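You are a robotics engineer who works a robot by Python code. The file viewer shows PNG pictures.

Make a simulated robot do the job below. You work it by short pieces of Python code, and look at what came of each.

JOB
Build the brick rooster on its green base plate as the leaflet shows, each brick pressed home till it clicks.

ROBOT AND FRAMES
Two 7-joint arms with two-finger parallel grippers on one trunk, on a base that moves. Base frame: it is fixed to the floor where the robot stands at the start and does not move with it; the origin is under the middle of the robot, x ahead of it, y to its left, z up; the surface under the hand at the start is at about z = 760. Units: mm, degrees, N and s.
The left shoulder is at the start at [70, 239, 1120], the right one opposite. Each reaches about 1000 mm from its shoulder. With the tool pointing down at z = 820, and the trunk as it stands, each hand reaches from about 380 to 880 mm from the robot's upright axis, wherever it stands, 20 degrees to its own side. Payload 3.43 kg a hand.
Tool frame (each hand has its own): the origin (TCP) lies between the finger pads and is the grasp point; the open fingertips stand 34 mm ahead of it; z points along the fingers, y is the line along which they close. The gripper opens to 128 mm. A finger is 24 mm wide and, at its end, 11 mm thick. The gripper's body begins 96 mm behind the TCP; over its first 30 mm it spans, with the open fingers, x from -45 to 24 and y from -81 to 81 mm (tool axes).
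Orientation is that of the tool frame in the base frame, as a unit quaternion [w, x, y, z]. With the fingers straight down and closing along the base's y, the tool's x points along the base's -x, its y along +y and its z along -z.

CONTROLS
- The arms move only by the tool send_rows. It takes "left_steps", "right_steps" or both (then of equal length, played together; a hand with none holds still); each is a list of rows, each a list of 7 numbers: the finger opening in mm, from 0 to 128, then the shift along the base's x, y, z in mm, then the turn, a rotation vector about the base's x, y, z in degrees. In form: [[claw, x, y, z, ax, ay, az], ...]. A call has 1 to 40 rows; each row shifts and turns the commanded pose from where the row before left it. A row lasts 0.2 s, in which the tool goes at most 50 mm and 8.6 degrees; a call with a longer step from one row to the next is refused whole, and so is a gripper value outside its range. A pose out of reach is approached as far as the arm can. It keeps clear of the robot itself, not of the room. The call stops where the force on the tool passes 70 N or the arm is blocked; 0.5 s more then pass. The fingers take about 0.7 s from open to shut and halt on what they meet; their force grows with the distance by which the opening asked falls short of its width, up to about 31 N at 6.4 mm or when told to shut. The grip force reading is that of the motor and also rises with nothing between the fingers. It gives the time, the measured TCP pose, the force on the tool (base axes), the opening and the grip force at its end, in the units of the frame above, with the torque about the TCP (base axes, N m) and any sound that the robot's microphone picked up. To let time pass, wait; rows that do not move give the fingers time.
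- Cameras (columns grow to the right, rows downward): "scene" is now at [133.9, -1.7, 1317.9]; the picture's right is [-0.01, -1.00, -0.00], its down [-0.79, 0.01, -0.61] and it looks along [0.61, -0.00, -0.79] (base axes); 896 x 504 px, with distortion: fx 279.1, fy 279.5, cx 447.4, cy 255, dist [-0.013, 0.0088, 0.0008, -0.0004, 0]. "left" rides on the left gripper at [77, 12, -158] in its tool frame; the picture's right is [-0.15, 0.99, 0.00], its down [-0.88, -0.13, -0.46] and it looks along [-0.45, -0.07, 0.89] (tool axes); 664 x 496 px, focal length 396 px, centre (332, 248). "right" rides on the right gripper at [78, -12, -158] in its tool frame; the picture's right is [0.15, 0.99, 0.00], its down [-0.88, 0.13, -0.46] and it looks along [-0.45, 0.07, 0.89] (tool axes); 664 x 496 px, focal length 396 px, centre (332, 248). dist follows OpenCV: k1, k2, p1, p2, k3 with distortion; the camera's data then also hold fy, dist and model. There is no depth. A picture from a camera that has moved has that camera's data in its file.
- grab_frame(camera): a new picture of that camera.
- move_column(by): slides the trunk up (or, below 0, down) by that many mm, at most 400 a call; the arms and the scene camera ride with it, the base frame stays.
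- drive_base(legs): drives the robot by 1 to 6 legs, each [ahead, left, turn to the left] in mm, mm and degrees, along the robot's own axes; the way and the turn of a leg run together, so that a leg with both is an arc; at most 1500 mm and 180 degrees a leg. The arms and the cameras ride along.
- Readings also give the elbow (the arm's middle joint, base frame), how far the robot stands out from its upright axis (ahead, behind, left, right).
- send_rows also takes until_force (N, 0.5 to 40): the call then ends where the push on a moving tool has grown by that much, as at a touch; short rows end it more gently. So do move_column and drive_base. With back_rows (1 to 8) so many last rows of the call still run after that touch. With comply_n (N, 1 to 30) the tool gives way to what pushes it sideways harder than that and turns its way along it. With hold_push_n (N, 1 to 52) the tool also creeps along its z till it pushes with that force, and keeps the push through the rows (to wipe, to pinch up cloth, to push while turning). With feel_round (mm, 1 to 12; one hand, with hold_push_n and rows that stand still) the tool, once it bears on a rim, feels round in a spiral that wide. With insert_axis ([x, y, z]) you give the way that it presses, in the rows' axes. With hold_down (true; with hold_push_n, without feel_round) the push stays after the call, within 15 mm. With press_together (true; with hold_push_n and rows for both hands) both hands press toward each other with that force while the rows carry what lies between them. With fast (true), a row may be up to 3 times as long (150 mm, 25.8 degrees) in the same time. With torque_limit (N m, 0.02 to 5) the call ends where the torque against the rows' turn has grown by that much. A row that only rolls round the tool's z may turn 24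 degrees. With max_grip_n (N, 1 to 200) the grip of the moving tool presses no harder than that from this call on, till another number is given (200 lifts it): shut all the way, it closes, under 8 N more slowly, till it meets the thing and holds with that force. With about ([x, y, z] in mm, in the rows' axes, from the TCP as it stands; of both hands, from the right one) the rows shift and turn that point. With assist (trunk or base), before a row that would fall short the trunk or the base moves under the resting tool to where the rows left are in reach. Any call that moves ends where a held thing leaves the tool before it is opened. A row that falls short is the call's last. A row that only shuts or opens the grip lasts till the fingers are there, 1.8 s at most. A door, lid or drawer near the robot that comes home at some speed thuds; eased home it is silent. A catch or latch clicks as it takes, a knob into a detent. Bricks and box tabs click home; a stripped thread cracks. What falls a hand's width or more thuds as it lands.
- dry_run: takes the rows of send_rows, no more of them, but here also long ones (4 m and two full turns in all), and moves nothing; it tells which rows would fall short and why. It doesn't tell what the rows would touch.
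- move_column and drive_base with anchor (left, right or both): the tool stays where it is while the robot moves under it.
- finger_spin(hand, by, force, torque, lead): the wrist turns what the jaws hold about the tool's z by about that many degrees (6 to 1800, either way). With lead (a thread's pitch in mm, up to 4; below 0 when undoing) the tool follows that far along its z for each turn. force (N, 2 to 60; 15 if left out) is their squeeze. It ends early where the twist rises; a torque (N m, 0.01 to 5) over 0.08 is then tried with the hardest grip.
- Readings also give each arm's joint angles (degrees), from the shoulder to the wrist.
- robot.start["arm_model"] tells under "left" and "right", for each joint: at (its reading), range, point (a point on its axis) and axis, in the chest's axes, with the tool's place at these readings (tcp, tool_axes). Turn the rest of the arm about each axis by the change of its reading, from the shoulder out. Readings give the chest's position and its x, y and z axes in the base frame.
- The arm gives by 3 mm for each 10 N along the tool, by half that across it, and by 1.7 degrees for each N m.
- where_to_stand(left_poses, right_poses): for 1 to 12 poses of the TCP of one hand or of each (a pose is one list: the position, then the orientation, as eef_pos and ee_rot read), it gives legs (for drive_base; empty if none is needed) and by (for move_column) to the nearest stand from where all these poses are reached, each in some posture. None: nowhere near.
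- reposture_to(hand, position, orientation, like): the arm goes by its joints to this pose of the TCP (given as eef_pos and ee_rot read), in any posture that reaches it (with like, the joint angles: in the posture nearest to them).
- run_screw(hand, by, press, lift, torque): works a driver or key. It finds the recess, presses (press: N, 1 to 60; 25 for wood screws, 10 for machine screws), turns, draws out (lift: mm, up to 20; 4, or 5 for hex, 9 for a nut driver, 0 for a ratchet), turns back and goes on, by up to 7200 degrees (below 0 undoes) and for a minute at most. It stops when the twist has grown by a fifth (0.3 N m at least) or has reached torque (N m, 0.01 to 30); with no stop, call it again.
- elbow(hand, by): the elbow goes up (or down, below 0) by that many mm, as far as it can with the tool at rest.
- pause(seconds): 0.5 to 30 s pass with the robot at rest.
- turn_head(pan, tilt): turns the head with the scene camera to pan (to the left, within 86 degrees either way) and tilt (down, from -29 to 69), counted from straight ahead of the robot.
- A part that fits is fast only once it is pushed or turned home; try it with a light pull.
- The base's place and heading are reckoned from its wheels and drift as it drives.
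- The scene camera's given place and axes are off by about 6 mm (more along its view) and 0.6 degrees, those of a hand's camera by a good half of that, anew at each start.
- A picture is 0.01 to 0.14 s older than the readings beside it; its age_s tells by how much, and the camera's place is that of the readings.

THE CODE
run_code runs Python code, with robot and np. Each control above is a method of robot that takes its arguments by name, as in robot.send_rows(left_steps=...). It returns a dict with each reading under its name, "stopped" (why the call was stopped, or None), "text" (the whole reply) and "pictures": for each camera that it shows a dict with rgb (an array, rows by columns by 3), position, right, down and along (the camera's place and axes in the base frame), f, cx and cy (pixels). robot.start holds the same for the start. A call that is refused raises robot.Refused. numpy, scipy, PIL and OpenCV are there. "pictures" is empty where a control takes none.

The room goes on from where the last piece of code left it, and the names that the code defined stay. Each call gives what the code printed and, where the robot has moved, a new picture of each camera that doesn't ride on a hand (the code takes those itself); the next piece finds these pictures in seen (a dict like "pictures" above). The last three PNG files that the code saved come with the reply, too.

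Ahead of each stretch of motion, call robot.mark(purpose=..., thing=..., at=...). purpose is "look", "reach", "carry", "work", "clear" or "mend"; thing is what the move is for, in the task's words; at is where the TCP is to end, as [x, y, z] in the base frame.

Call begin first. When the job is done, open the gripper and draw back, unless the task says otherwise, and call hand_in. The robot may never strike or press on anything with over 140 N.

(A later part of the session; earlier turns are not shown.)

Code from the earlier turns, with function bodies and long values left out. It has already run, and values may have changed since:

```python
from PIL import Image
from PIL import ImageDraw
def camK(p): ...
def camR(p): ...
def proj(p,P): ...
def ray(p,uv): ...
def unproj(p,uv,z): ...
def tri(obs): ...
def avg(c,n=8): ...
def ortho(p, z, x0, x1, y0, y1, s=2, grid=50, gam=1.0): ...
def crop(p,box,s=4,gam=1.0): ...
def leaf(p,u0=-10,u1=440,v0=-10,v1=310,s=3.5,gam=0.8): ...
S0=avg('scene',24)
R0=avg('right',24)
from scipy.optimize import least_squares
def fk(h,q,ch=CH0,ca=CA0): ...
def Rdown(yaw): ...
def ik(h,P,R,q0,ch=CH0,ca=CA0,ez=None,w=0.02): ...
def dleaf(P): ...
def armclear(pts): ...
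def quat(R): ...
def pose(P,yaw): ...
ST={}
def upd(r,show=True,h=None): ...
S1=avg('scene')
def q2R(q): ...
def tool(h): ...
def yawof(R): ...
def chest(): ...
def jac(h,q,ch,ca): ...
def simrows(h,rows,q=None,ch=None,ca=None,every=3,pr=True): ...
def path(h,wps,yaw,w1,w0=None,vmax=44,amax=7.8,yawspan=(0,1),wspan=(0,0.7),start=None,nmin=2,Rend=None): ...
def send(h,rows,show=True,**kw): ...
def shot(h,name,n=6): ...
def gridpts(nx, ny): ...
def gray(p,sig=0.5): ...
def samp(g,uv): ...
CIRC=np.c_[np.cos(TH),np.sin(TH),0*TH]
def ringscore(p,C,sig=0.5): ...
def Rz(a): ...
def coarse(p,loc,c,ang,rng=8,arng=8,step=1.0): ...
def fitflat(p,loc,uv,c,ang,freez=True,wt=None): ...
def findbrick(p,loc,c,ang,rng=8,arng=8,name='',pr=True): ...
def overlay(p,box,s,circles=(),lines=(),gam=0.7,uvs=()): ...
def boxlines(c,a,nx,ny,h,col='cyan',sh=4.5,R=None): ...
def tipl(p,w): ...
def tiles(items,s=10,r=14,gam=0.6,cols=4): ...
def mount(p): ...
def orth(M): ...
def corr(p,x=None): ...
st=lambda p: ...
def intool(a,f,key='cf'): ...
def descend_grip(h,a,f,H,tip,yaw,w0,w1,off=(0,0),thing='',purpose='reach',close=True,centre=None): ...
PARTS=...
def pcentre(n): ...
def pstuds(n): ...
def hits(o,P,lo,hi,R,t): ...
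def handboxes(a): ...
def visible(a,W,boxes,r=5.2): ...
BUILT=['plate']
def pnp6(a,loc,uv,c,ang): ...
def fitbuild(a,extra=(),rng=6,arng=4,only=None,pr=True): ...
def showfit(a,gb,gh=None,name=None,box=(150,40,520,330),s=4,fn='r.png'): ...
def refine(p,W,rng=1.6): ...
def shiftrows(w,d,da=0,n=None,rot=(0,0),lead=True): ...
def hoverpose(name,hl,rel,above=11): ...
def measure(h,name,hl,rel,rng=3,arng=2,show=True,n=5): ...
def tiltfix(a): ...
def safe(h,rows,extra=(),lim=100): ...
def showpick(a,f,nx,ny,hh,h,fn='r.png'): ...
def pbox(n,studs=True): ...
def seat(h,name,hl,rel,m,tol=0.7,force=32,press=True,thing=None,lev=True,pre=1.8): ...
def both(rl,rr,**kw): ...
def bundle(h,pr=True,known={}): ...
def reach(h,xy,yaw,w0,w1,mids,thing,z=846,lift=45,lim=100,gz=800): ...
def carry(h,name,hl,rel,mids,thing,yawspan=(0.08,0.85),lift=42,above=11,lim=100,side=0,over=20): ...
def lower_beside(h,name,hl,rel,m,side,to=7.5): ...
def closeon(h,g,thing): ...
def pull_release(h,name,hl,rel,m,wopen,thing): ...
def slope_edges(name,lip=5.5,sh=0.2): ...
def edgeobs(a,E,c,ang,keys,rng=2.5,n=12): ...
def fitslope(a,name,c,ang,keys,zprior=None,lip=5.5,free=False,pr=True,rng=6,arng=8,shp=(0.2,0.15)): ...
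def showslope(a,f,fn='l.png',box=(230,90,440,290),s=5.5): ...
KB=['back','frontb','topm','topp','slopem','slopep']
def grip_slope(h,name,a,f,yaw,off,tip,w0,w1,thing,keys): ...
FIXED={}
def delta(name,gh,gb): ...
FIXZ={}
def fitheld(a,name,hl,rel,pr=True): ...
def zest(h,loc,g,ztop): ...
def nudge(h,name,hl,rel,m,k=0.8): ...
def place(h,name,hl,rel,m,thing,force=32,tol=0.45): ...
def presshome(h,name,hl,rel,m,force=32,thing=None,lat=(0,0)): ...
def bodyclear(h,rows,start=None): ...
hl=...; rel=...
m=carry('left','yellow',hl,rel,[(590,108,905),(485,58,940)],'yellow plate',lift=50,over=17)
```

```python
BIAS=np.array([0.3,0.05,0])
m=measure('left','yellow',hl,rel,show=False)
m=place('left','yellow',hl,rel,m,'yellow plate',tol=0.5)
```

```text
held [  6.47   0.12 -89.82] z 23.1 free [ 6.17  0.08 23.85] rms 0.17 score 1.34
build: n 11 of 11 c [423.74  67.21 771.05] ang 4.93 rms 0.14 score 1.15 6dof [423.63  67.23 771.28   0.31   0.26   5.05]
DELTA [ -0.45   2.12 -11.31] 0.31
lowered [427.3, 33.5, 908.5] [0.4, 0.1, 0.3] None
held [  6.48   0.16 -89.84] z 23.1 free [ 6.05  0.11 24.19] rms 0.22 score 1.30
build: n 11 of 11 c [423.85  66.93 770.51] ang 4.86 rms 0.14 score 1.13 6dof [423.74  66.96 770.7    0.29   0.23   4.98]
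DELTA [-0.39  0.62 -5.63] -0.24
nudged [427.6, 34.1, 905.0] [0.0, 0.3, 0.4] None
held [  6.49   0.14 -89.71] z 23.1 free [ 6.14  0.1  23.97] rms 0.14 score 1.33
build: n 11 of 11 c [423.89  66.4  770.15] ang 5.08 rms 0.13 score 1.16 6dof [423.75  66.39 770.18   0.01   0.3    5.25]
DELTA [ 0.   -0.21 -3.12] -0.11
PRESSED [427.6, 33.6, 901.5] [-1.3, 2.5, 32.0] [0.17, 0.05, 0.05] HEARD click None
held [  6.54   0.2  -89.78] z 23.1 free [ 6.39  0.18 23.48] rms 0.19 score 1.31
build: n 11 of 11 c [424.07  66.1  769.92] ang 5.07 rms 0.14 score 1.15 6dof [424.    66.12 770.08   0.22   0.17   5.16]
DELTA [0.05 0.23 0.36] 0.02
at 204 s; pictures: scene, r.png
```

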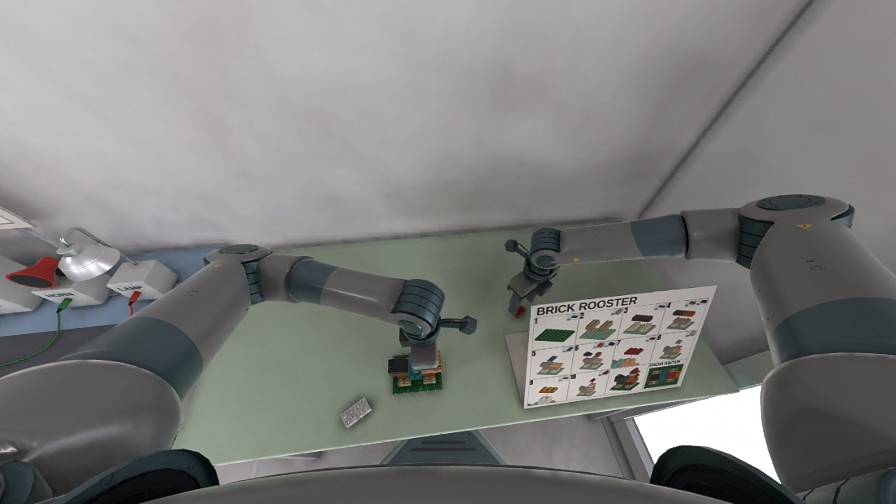

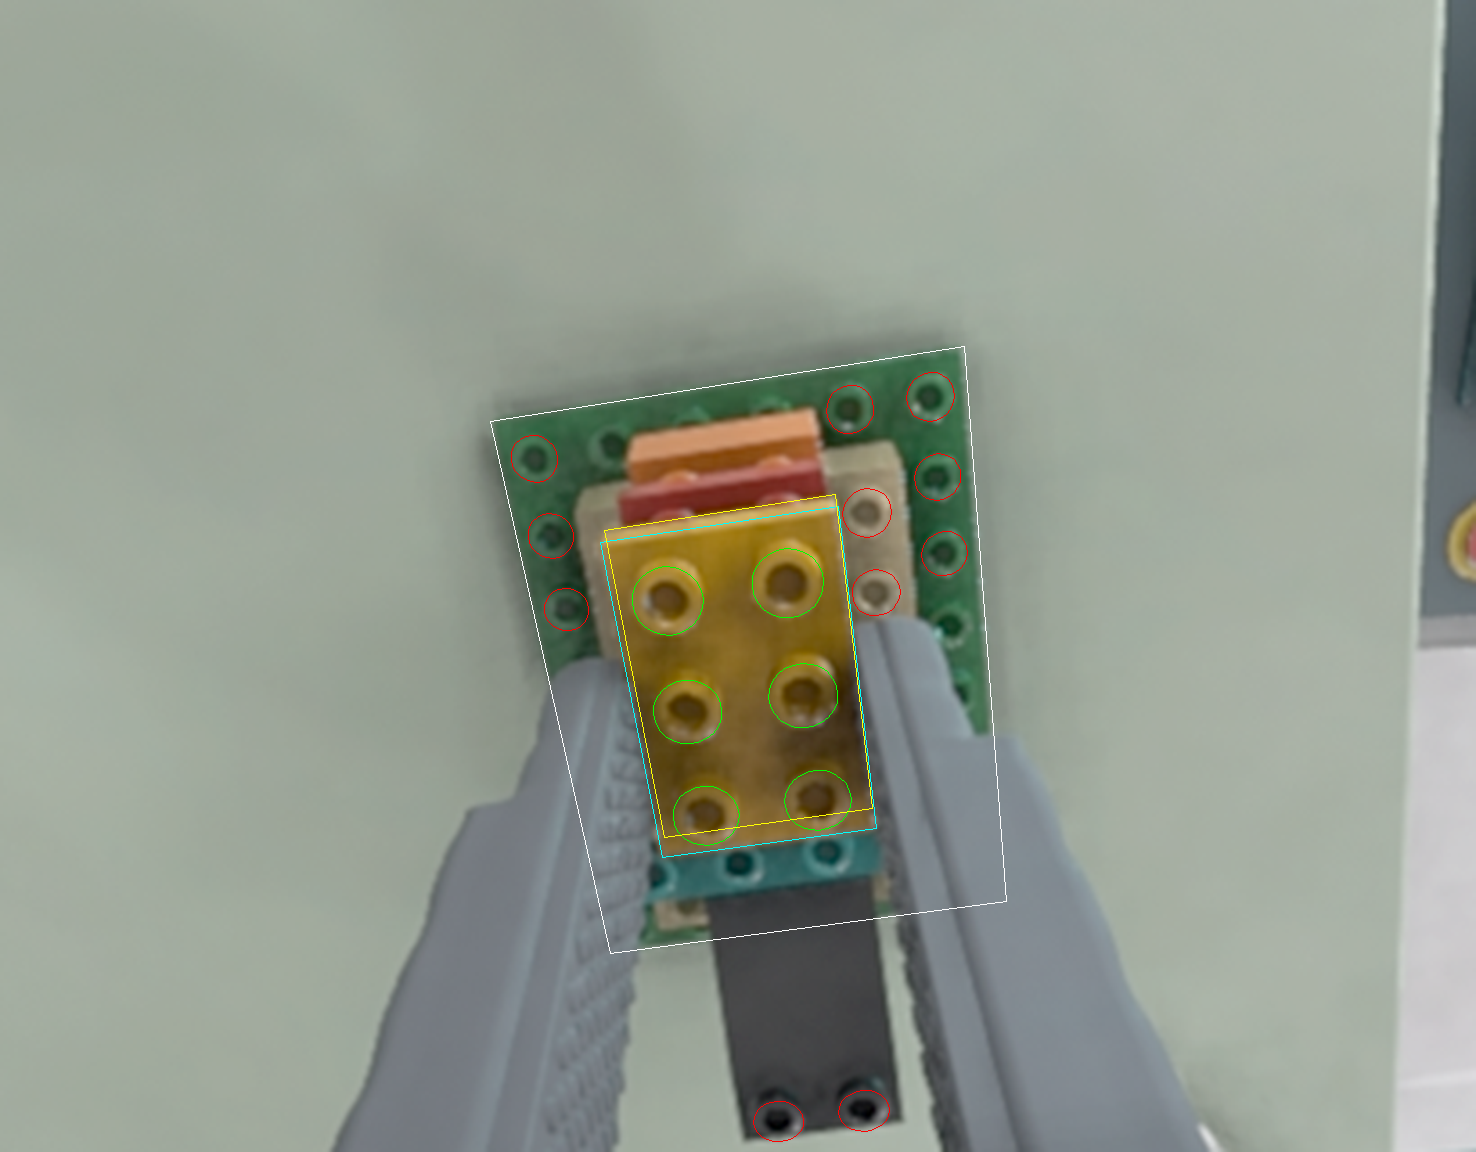

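```python
if ST['clicked'] and pull_release('left','yellow',hl,rel,m,46,'yellow plate'):
    p0,_=tool('left')
    rows=path('left',[p0+[2,2,32],(480,150,960),(540,320,990)],75,80,46,yawspan=(0.15,0.95),wspan=(0.2,0.8))
    if safe('left',rows):
        robot.mark(purpose='clear',thing='left hand away from the rooster',at=[540,320,990]); r=send('left',rows)
def drawslope(ori,az=27,el=30,S=7,size=420):
    im=Image.new('RGB',(size,size),(200,198,195)); d=ImageDraw.Draw(im)
    a_,e_=np.radians(az),np.radians(el)
    view=np.array([np.sin(a_)*np.cos(e_),-np.cos(a_)*np.cos(e_),np.sin(e_)]); rt=np.array([np.cos(a_),np.sin(a_),0]); upv=np.cross(view,rt)
    R=Rz(ori); prof=[(-16,0),(16,0),(16,19.2),(0,19.2),(-16,6.4)]
    faces=[[(x,-16,z) for x,z in prof],[(x,16,z) for x,z in prof[::-1]]]
    for i in range(5):
        (x0,z0),(x1,z1)=prof[i],prof[(i+1)%5]; faces.append([(x0,-16,z0),(x0,16,z0),(x1,16,z1),(x1,-16,z1)])
    pr=lambda P:[(size/2+S*(p@rt),size/2+55-S*(p@upv)) for p in P]
    for F_ in faces:
        P=np.array(F_,float)@R.T; n=np.cross(P[1]-P[0],P[2]-P[1]); n/=np.linalg.norm(n)
        if n@(P.mean(0)-np.array([2,0,8])@R.T)<0: n=-n
        if n@view>0: k=0.7+0.3*n[2]+0.1*abs(n[0]); d.polygon(pr(P),fill=(int(150*k),int(50*k),int(55*k)),outline='black')
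    for y in(-8,8):
        for z in np.arange(19.2,23.8,0.5): d.polygon(pr((np.array([8,y,z])+4.7*CIRC)@R.T),fill=(140,45,50),outline='black' if z>23.5 else None)
    d.text((5,5),{0:'low end to tail',90:'low end to viewer',180:'low end to beak',270:'low end away'}[ori],fill='black'); return im
W=Image.new('RGB',(1680,900),'white')
for i,o in enumerate((0,90,180,270)): W.paste(drawslope(o),(420*i,0))
W.paste(leaf(R0,u0=185,u1=217,v0=50,v1=86,s=13,gam=0.55),(0,425)); W.paste(leaf(S0,u0=154,u1=186,v0=45,v1=81,s=13,gam=0.55),(420,425))
W.paste(leaf(S0,u0=258,u1=293,v0=52,v1=91,s=12,gam=0.55),(840,425)); W.paste(leaf(S0,u0=361,u1=407,v0=22,v1=72,s=9,gam=0.55),(1265,425)); W.save('s.png')
```

```text
pull force [-0.2, 0.0, -1.2] None None
held [  6.53   0.16 -89.73] z 23.1 free [ 6.44  0.15 23.35] rms 0.12 score 1.34
build: n 10 of 11 c [423.83  67.52 772.27] ang 4.99 rms 0.12 score 1.18 6dof [423.75  67.51 772.27  -0.04   0.22   5.09]
DELTA [-0.19  0.04 -0.05] -0.07
rise 2.74 gap change 0.41
released [0.6, 0.2, -0.1] 46.2 None None
build: n 18 of 18 c [424.94  67.22 771.65] ang 5.09 rms 0.23 score 1.29 6dof [424.78  67.29 771.63   0.05   0.14   5.08]
clear 258 n 12 q end [  71.   64.  -87.  129. -106.   83.  -40.] every row is in reach
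{'t': 211.1, 'stopped': None, 'left_eef_pos': [538.8, 318.3, 988.9], 'left_ee_rot': [-0.002, -0.61, 0.793, 0.0], 'left_force': [0.7, 0.6, -0.1], 'left_ft_torque': [-0.01, -0.01, 0.03], 'left_width': 79.9, 'left_gripper_force': 0.1, 'left_joint angles': [69.2, 63.7, -85.8, 128.3, -106.2, 84.2, -39.8], 'left_elbow': [367.4, 610.0, 1270.7]} {"left joints allow a turn about the tool's z of": [130.0, -210.0], 'stops so far': '1, the hardest at 95 N'}
at 211 s; pictures: scene, s.png
```

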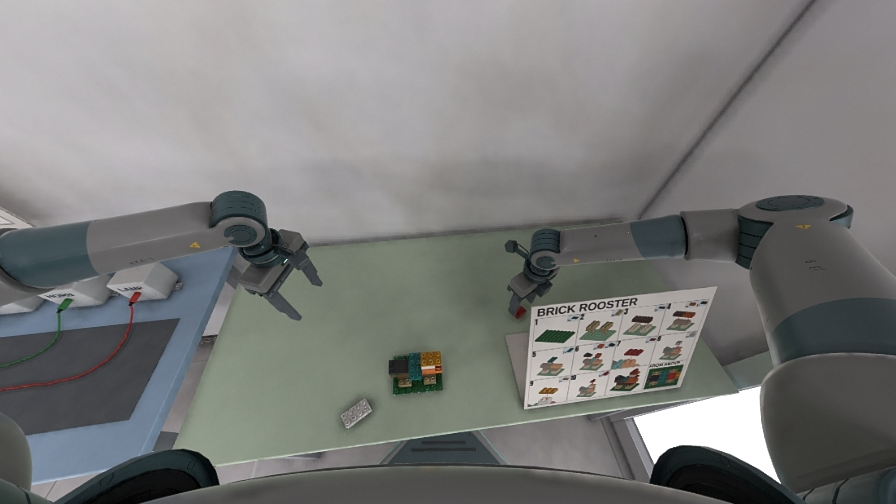

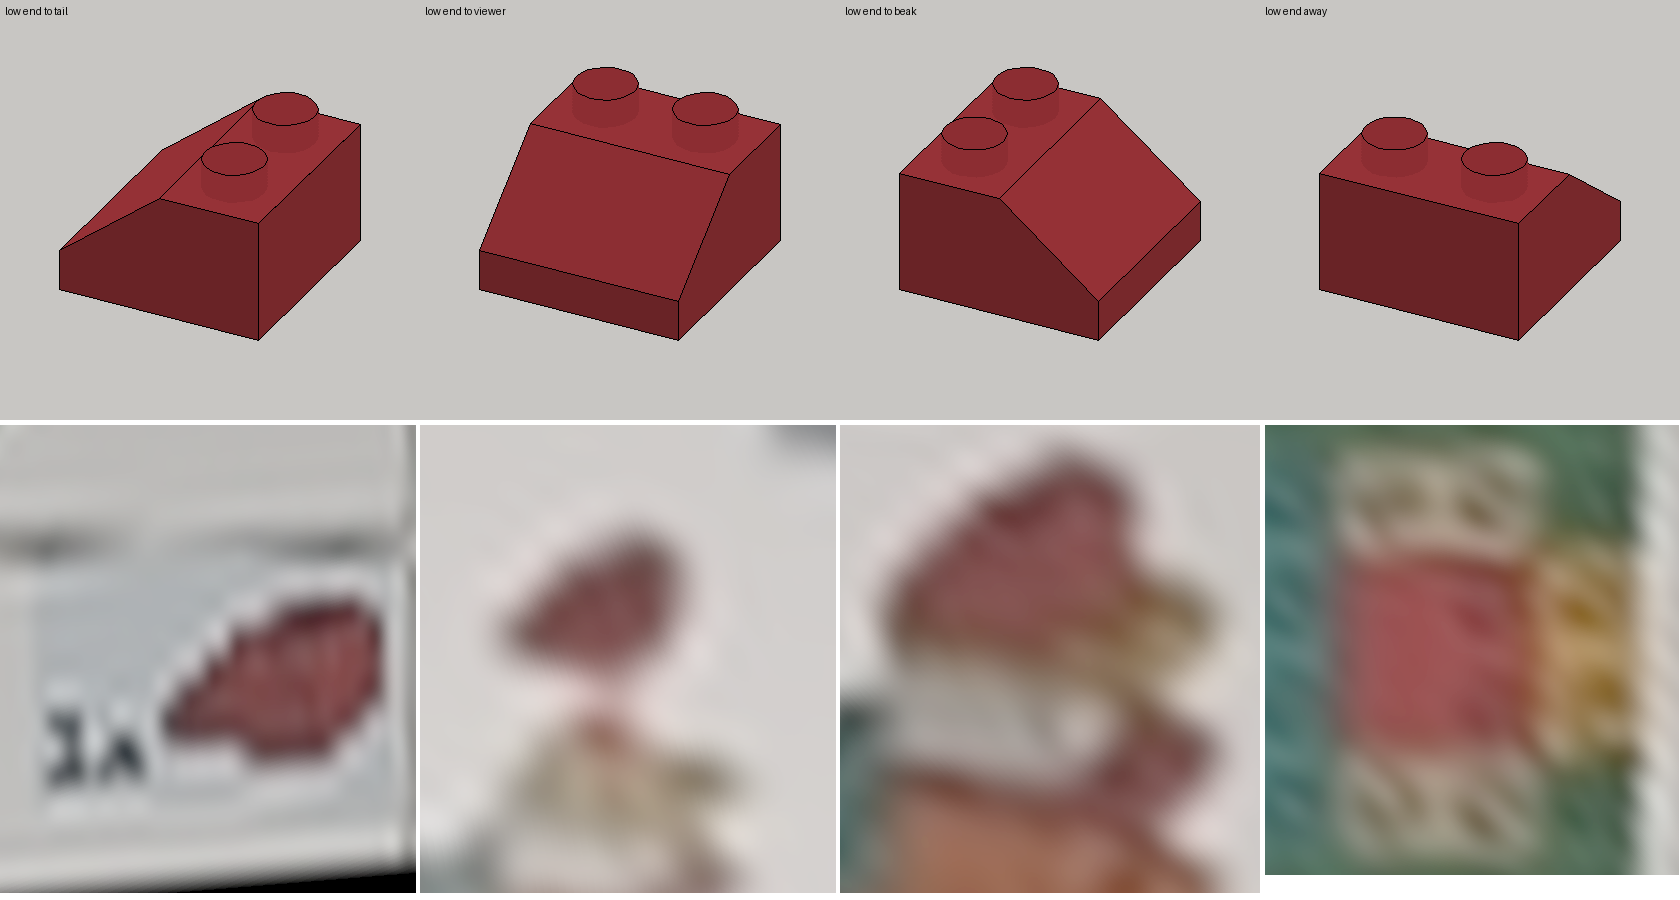

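```python
a=corr(shot('right','reds hover 2'))
f=fitslope(a,'reds',(599.4,-228.4,783.2),-55,KB,zprior=(783.2,0.7),lip=6.4,shp=(0.2,0.2)); showslope(a,f); print(intool(a,f))
if f['sc'].min()>0.7 and np.linalg.norm(f['cf'][:2]-[599.4,-228.4])<5:
    res=grip_slope('right','reds',a,f,f['a']-90,-1.5,2.5,58,46,'red slope',KB)
    if res: b0,g0,b,g=res; showslope(b,g,'r.png'); print(b0['tcp'],b['tcp'])
```

```text
reds fit [ 598.49 -229.08  780.63  -54.92    6.4     0.14] studs res [0.05 0.07 0.18 0.19] score [1.33 1.05] {'back': (0.25, 0.27), 'frontb': (-0.69, 0.43), 'topm': (-0.28, 0.19), 'topp': (0.0, 0.14), 'slopem': (0.62, 0.18), 'slopep': (-0.51, 0.17)}
(array([-1.2 ,  1.09, 57.66]), -89.68)
{'t': 213.4, 'stopped': None, 'right_eef_pos': [598.5, -229.6, 793.8], 'right_ee_rot': [-0.002, 0.953, 0.303, -0.001], 'right_force': [-0.7, -1.0, 0.5], 'right_ft_torque': [-0.06, 0.01, -0.02], 'right_width': 45.5, 'right_gripper_force': 0.1, 'right_joint angles': [70.6, 39.8, -114.2, 102.3, -115.7, 59.0, 37.6], 'right_elbow': [483.4, -491.3, 1214.8]} {"right joints allow a turn about the tool's z of": [190.0, -220.0], 'stops so far': '1, the hardest at 95 N'}
reds fit [ 598.81 -228.97  781.53  -54.71    6.4     0.14] studs res [-0.03  0.02 -0.01  0.15] score [1.33 1.24] {'back': (0.11, 0.2), 'frontb': (-0.44, 0.45), 'topm': (-0.05, 0.37), 'topp': (0.15, 0.27), 'slopem': (0.29, 0.12), 'slopep': (-0.39, 0.14)}
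(array([ 1.71, -0.21, 12.35]), -89.99)
closed 30.9 30.4 [1.7, -1.9, 1.2] None [598.8, -230.0, 793.7]
reds fit [ 599.56 -229.13  781.63  -54.78    6.4     0.22] studs res [-0.01  0.04  0.15  0.08] score [1.16 1.21] {'back': (0.04, 0.14), 'frontb': (-0.15, 0.51), 'topm': (-0.2, 0.27), 'topp': (0.15, 0.23), 'slopem': (0.38, 0.56), 'slopep': (-0.53, 0.5)}
(array([ 1.74, -0.01, 12.03]), 89.91)
[ 597.57461418 -230.16321143  793.88295525] [ 598.16186172 -230.13873519  793.66035093]
at 214 s; pictures: scene, l.png, r.png
```

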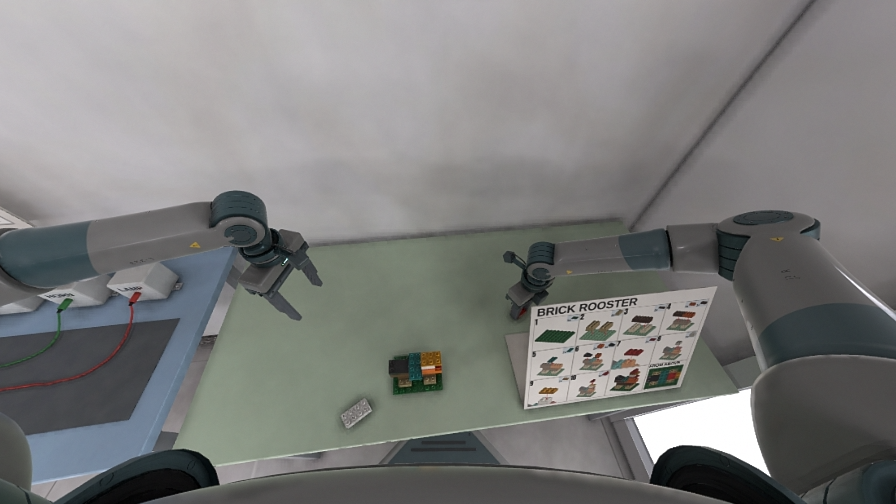

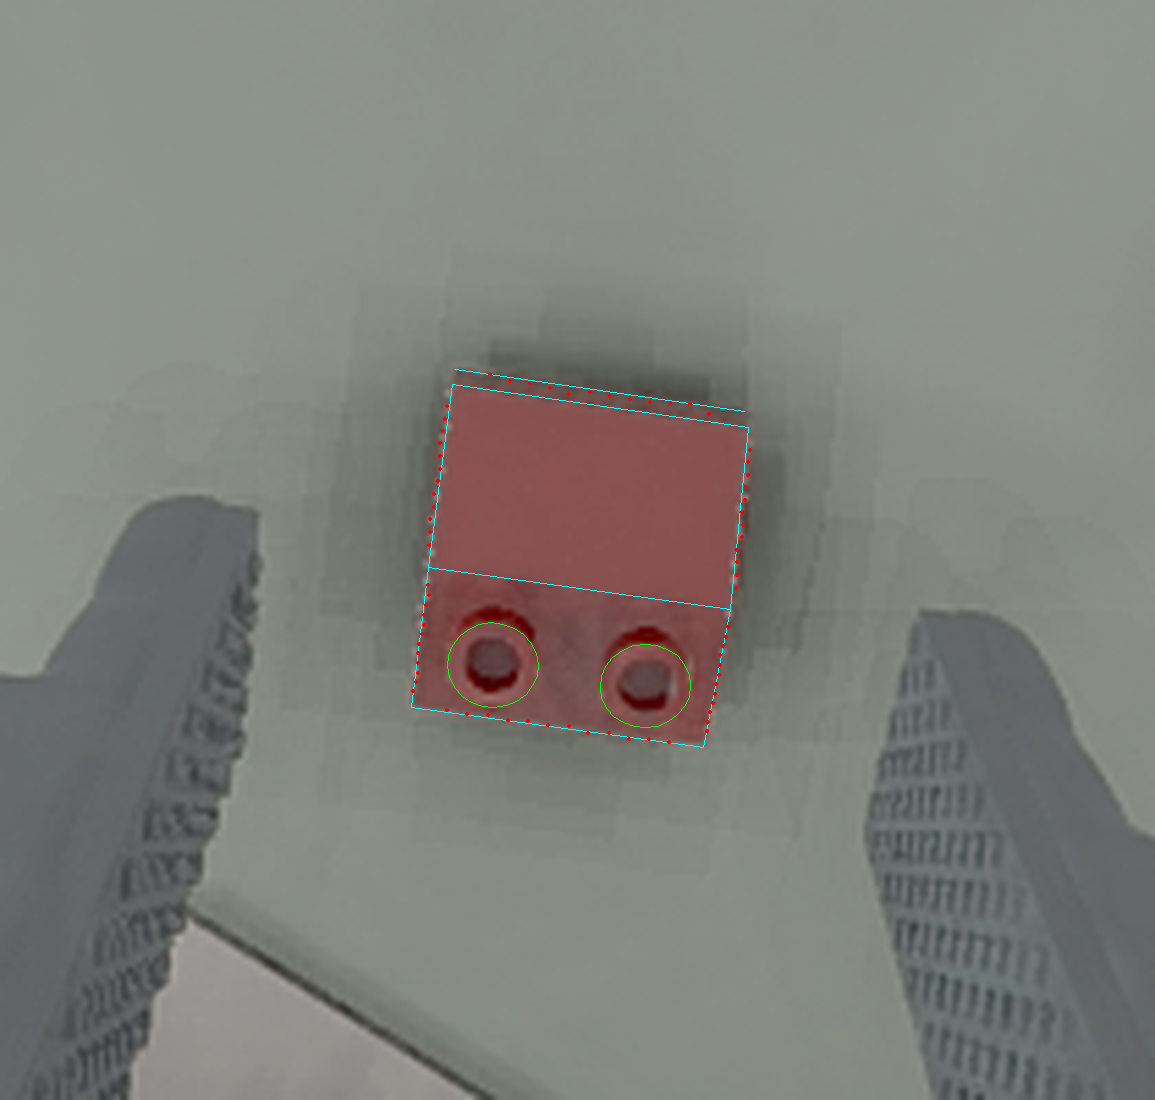

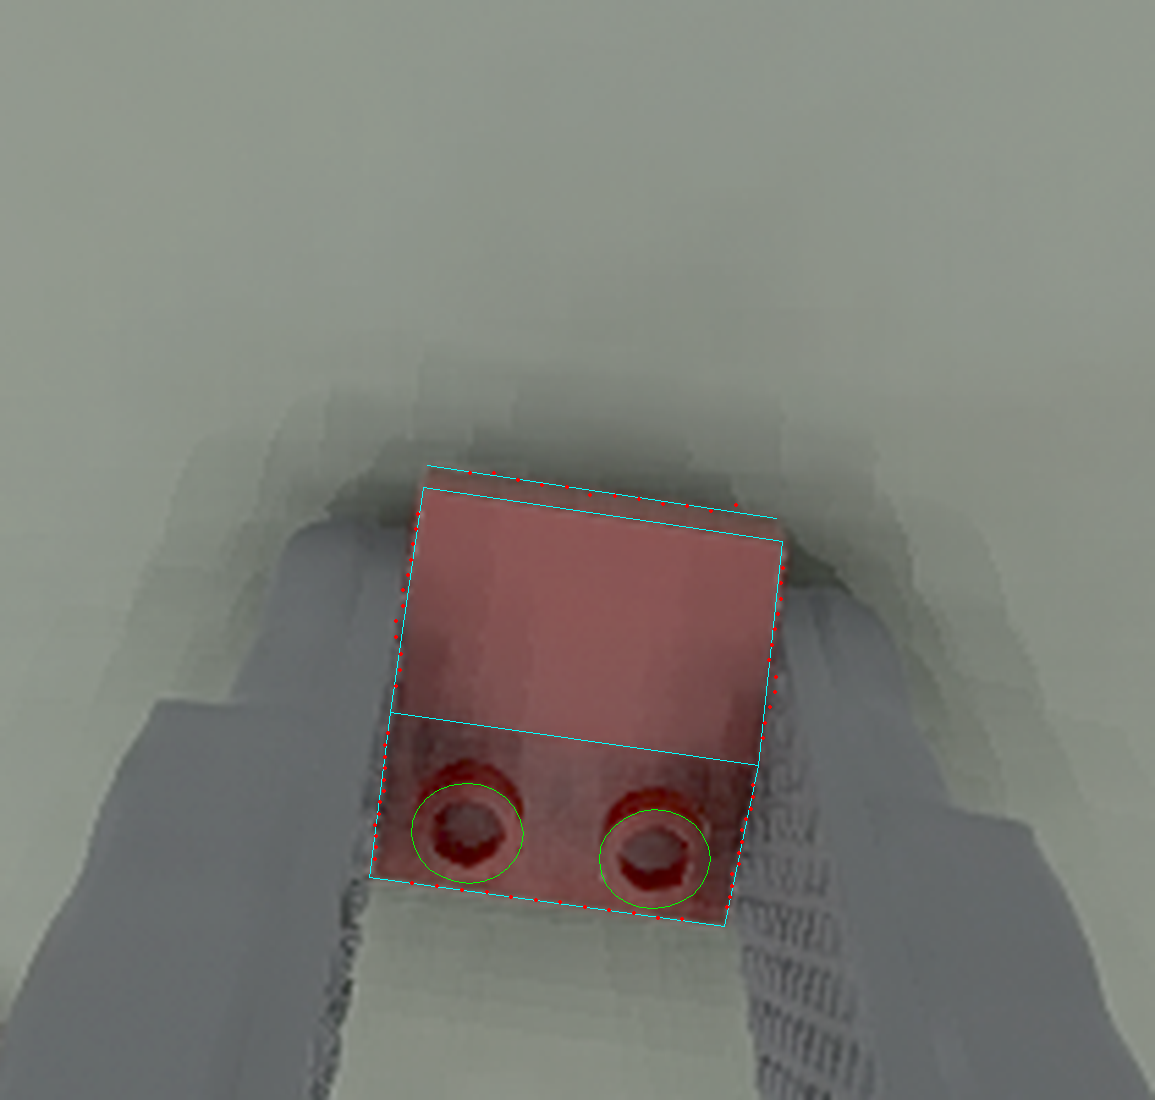

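```python
loc=g['loc']; zt=10.8
s=least_squares(lambda x:(proj(b,loc@(b['Rt']@Rdown(0).T@Rz(89.95)).T+b['tcp']+b['Rt']@[x[0],x[1],zt])-g['uv']).ravel(),[2,0]); print(s.x,s.fun)
hl=np.array([s.x[0],s.x[1]-0.03,zt]); rel=89.95; FIXED['reds']=(hl,rel,g['uv']); BIAS=np.array([0,-0.15,0])
tgt,yaw=hoverpose('reds',hl,rel); p0,_=tool('right'); print(tgt,yaw)
mids=[(618,-150,885),(560,-30,930)]
rows=path('right',[p0+[3,3,42]]+mids+[tgt+[4,-2,18],tgt],yaw,0,yawspan=(0.12,0.85)); bc=bodyclear('right',rows); print('body clear',bc)
if bc>28 and safe('right',rows,[[0,0,0,-22,0,0,0]],85):
    robot.mark(purpose='carry',thing='red slope',at=(tgt-[0,0,11]).round().tolist())
    r=send('right',rows)
    m=measure('right','reds',hl,rel,rng=5)
```

```text
[ 2.37923611 -0.13944638] [-0.21333653 -0.01468182  0.21457419  0.02442386]
[428.15996792  32.98737581 921.44519054] -84.8646481568179
body clear 37.23324951621929
clear 99 n 14 q end [  77.    6. -116.  124. -117.   75.   29.] every row is in reach
{'t': 218.0, 'stopped': None, 'right_eef_pos': [427.0, 32.1, 920.9], 'right_ee_rot': [0.0, 0.677, 0.736, -0.001], 'right_force': [0.1, 0.1, -0.3], 'right_ft_torque': [-0.02, 0.02, 0.0], 'right_width': 30.9, 'right_gripper_force': 31.4, 'right_joint angles': [80.0, 5.9, -114.2, 125.2, -113.5, 75.8, 29.6], 'right_elbow': [580.4, -255.8, 1253.5]} {"right joints allow a turn about the tool's z of": [160.0, -230.0], 'stops so far': '1, the hardest at 95 N'}
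held (fixed) stud shift px [[-0.44, -0.16], [-0.24, 0.08]] score [0.96 1.32]
build: n 19 of 22 c [423.78  67.1  769.94] ang 5.09 rms 0.17 score 1.40 6dof [423.79  67.07 769.97  -0.07  -0.03   5.09]
DELTA [  0.53   1.5  -12.01] 0.36
at 218 s; pictures: scene, r.png
```

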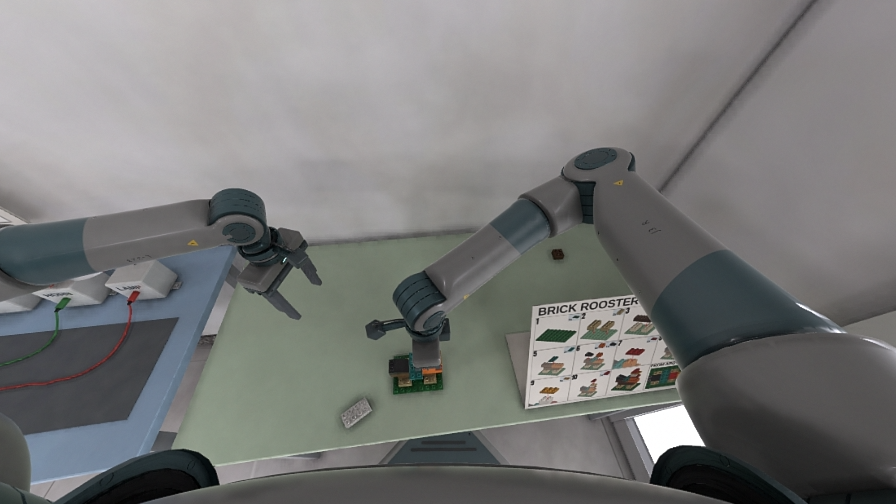

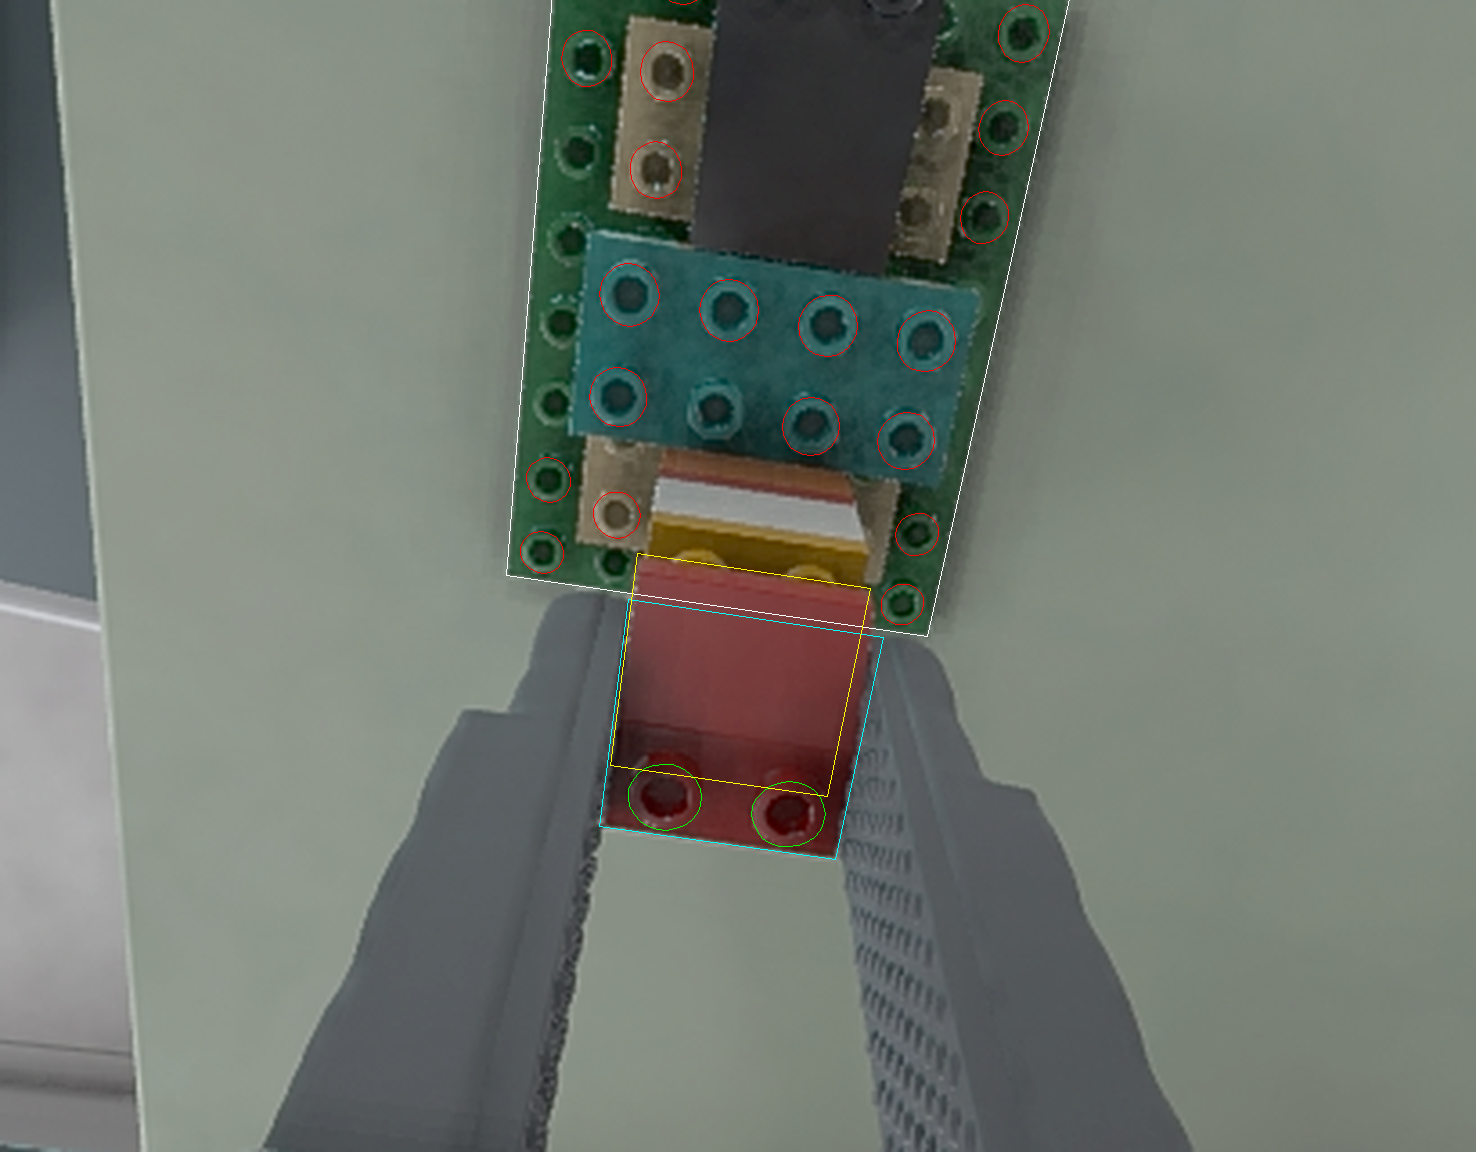

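```python
m=place('right','reds',hl,rel,m,'red slope',tol=0.5)
```

```text
lowered [428.3, 35.2, 914.3] [-0.4, 0.2, -0.2] None
held (fixed) stud shift px [[-0.44, -0.16], [-0.27, 0.09]] score [1.16 1.37]
build: n 22 of 22 c [424.08  67.95 769.77] ang 5.10 rms 0.21 score 1.41 6dof [424.15  67.98 769.83   0.04  -0.11   5.12]
DELTA [-0.4  -0.63 -5.6 ] -0.08
nudged [427.6, 33.2, 913.1] [-0.1, -0.5, -0.5] None
held (fixed) stud shift px [[-0.37, -0.07], [-0.26, 0.1]] score [1.13 1.35]
build: n 21 of 22 c [424.15  67.57 770.47] ang 5.09 rms 0.21 score 1.46 6dof [424.16  67.54 770.53  -0.07  -0.02   5.09]
DELTA [ 0.69  0.4  -4.7 ] -0.13
nudged [429.3, 35.1, 913.2] [-0.8, 0.4, -1.6] None
held (fixed) stud shift px [[-0.41, -0.04], [-0.28, 0.11]] score [1.11 1.37]
build: n 22 of 22 c [424.54  68.47 770.41] ang 5.21 rms 0.24 score 1.43 6dof [424.63  68.43 770.54  -0.09  -0.14   5.21]
DELTA [-0.05 -0.29 -3.61] 0.03
PRESSED [428.5, 33.8, 907.3] [-0.1, -3.6, 30.6] [-0.14, 0.06, -0.07] HEARD click None
held (fixed) stud shift px [[-0.23, 0.13], [-0.21, 0.08]] score [1.15 1.42]
build: n 20 of 22 c [423.84  67.73 769.34] ang 5.20 rms 0.19 score 1.47 6dof [423.87  67.75 769.35   0.03  -0.06   5.21]
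DELTA [-0.02 -0.21 -0.23] -0.02
at 223 s; pictures: scene, r.png
```

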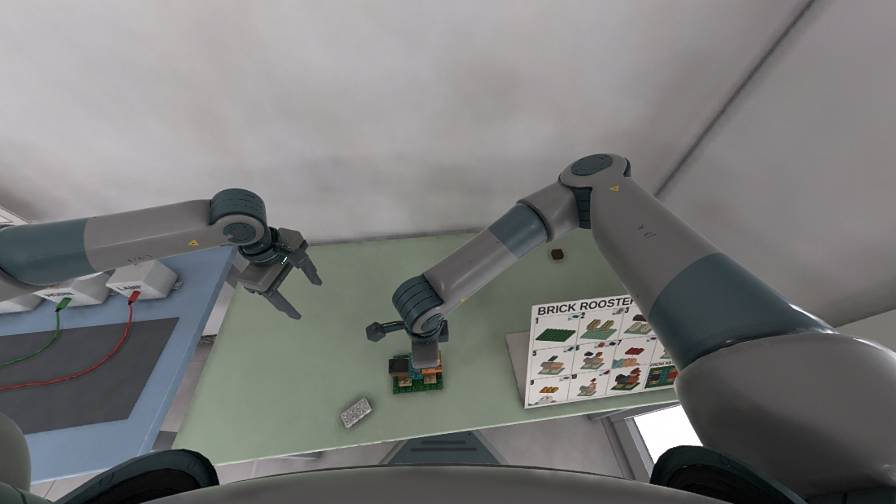

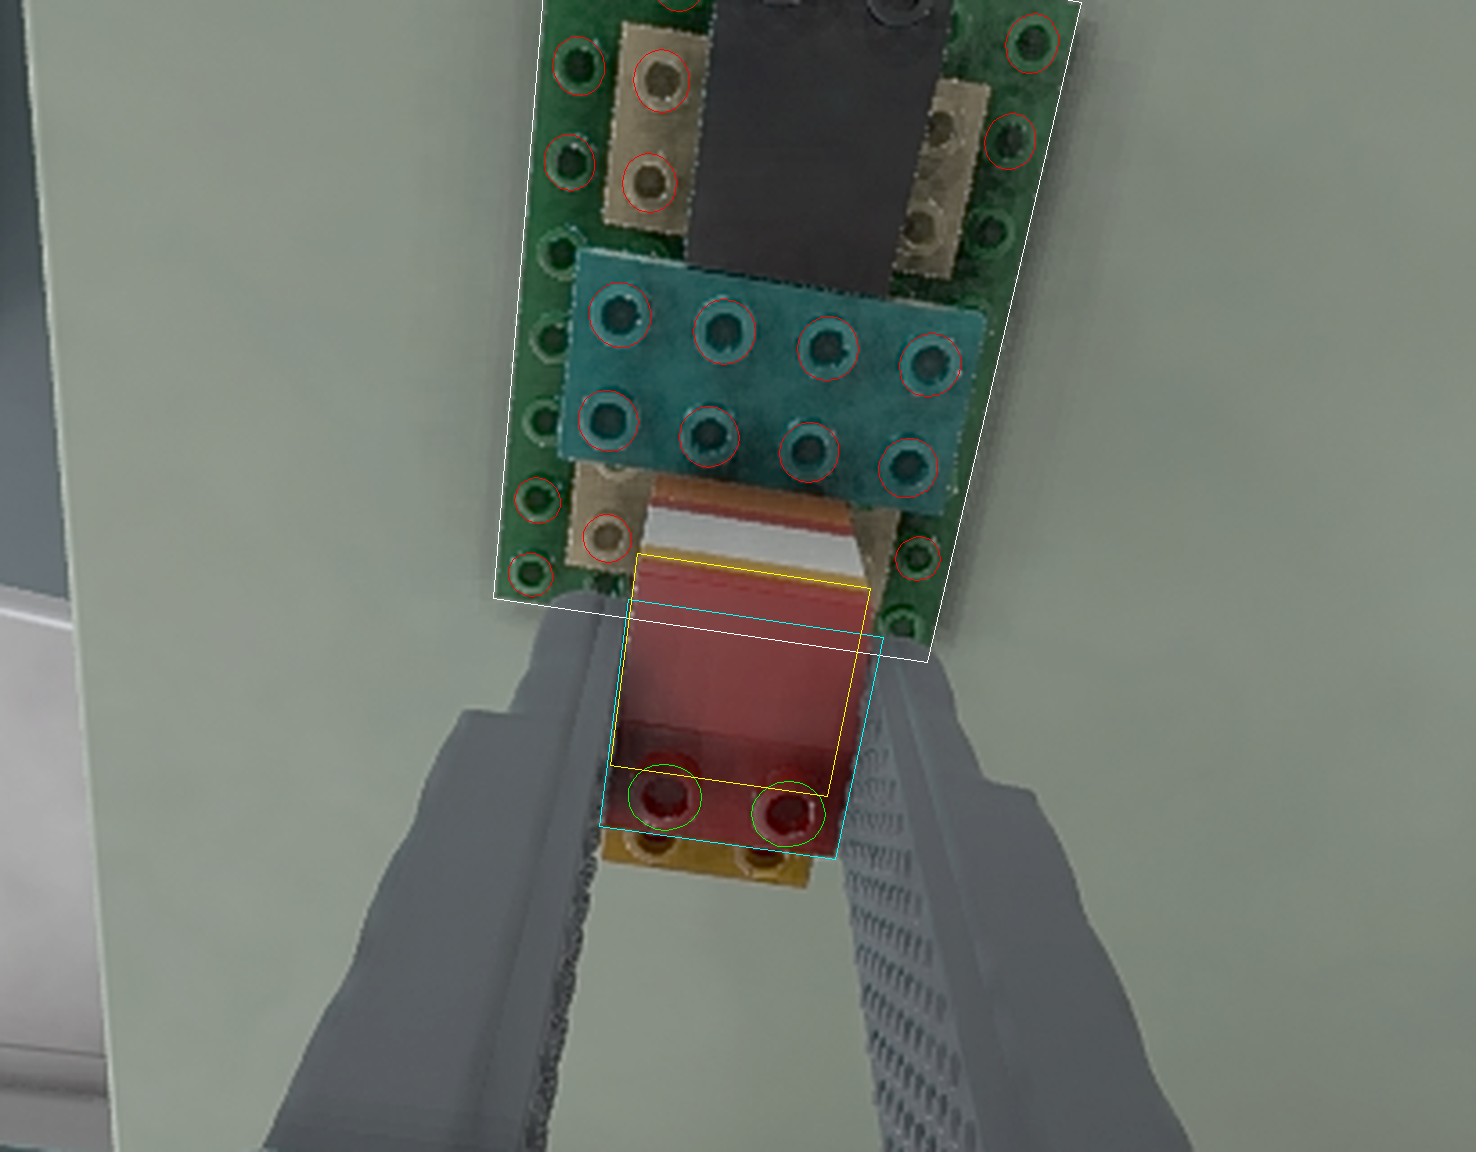

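```python
if ST['clicked'] and pull_release('right','reds',hl,rel,m,46,'red slope'):
    p0,_=tool('right')
    rows=path('right',[p0+[1,0,45],(470,45,1030),(510,52,1080)],-85,110,46,wspan=(0.3,0.9))
    if safe('right',rows):
        robot.mark(purpose='clear',thing='right hand away from the rooster',at=[510,52,1080]); r=send('right',rows)
        a=corr(shot('right','final',10)); gb=fitbuild(a,rng=4,arng=2)
        lines=[]
        for n in BUILT:
            if n in('black','reds'): lines+=[((v+pcentre(n))@Rz(gb['a']).T+gb['cf'],'cyan') for k,v in slope_edges(n,6.4).items() if k in('back','frontt','topm','topp','slopem','slopep','knee')]
            elif n in('teal','yellow','plate'): P=PARTS[n]; lines+=boxlines(gb['cf']+Rz(gb['a'])@pcentre(n),gb['a'],P[3],P[1],P[5])[:1]
        uv=proj(a,gb['cf']+[0,0,60]); box=(int(uv[0]-110),max(0,int(uv[1]-100)),int(uv[0]+110),int(uv[1]+110))
        overlay(a,box,5,lines=lines,gam=0.6).save('r.png'); crop(a,box,5,0.6).save('l.png')
        SF=avg('scene',10)
        o1=ortho(S1,765,280,900,-650,450,s=1.3,gam=0.7); o2=ortho(SF,765,280,900,-650,450,s=1.3,gam=0.7); Image.blend(o1,o2,0.6).save('s.png')
```

```text
pull force [-0.7, 0.3, -2.0] None None
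held (fixed) stud shift px [[-0.23, 0.15], [-0.42, 0.12]] score [1.16 1.41]
build: n 22 of 22 c [423.52  66.37 770.77] ang 5.22 rms 0.21 score 1.43 6dof [423.54  66.32 770.83  -0.09  -0.04   5.22]
DELTA [-0.08 -0.38 -0.47] 0.06
rise 1.68 gap change 0.24
released [-0.1, 0.0, 0.1] 46.0 None None
build: n 19 of 22 c [424.14  68.42 770.12] ang 5.20 rms 0.18 score 1.42 6dof [424.19  68.4  770.27  -0.05  -0.07   5.24]
clear 198 n 7 q end [ 95.   9. -99. 119. -90.  80.  15.] every row is in reach
{'t': 227.7, 'stopped': None, 'right_eef_pos': [510.1, 51.5, 1080.5], 'right_ee_rot': [-0.002, 0.675, 0.738, -0.001], 'right_force': [0.0, -0.1, -0.2], 'right_ft_torque': [0.0, -0.01, -0.03], 'right_width': 110.4, 'right_gripper_force': 0.0, 'right_joint angles': [94.8, 8.9, -99.1, 119.1, -89.9, 80.2, 14.7], 'right_elbow': [589.8, -274.0, 1373.9]} {"right joints allow a turn about the tool's z of": [150.0, -180.0], 'stops so far': '1, the hardest at 95 N'}
build: n 27 of 28 c [424.62  67.39 770.54] ang 5.27 rms 0.18 score 1.30 6dof [424.71  67.34 770.37  -0.03  -0.13   5.34]
at 228 s; pictures: scene, r.png, l.png, s.png
```

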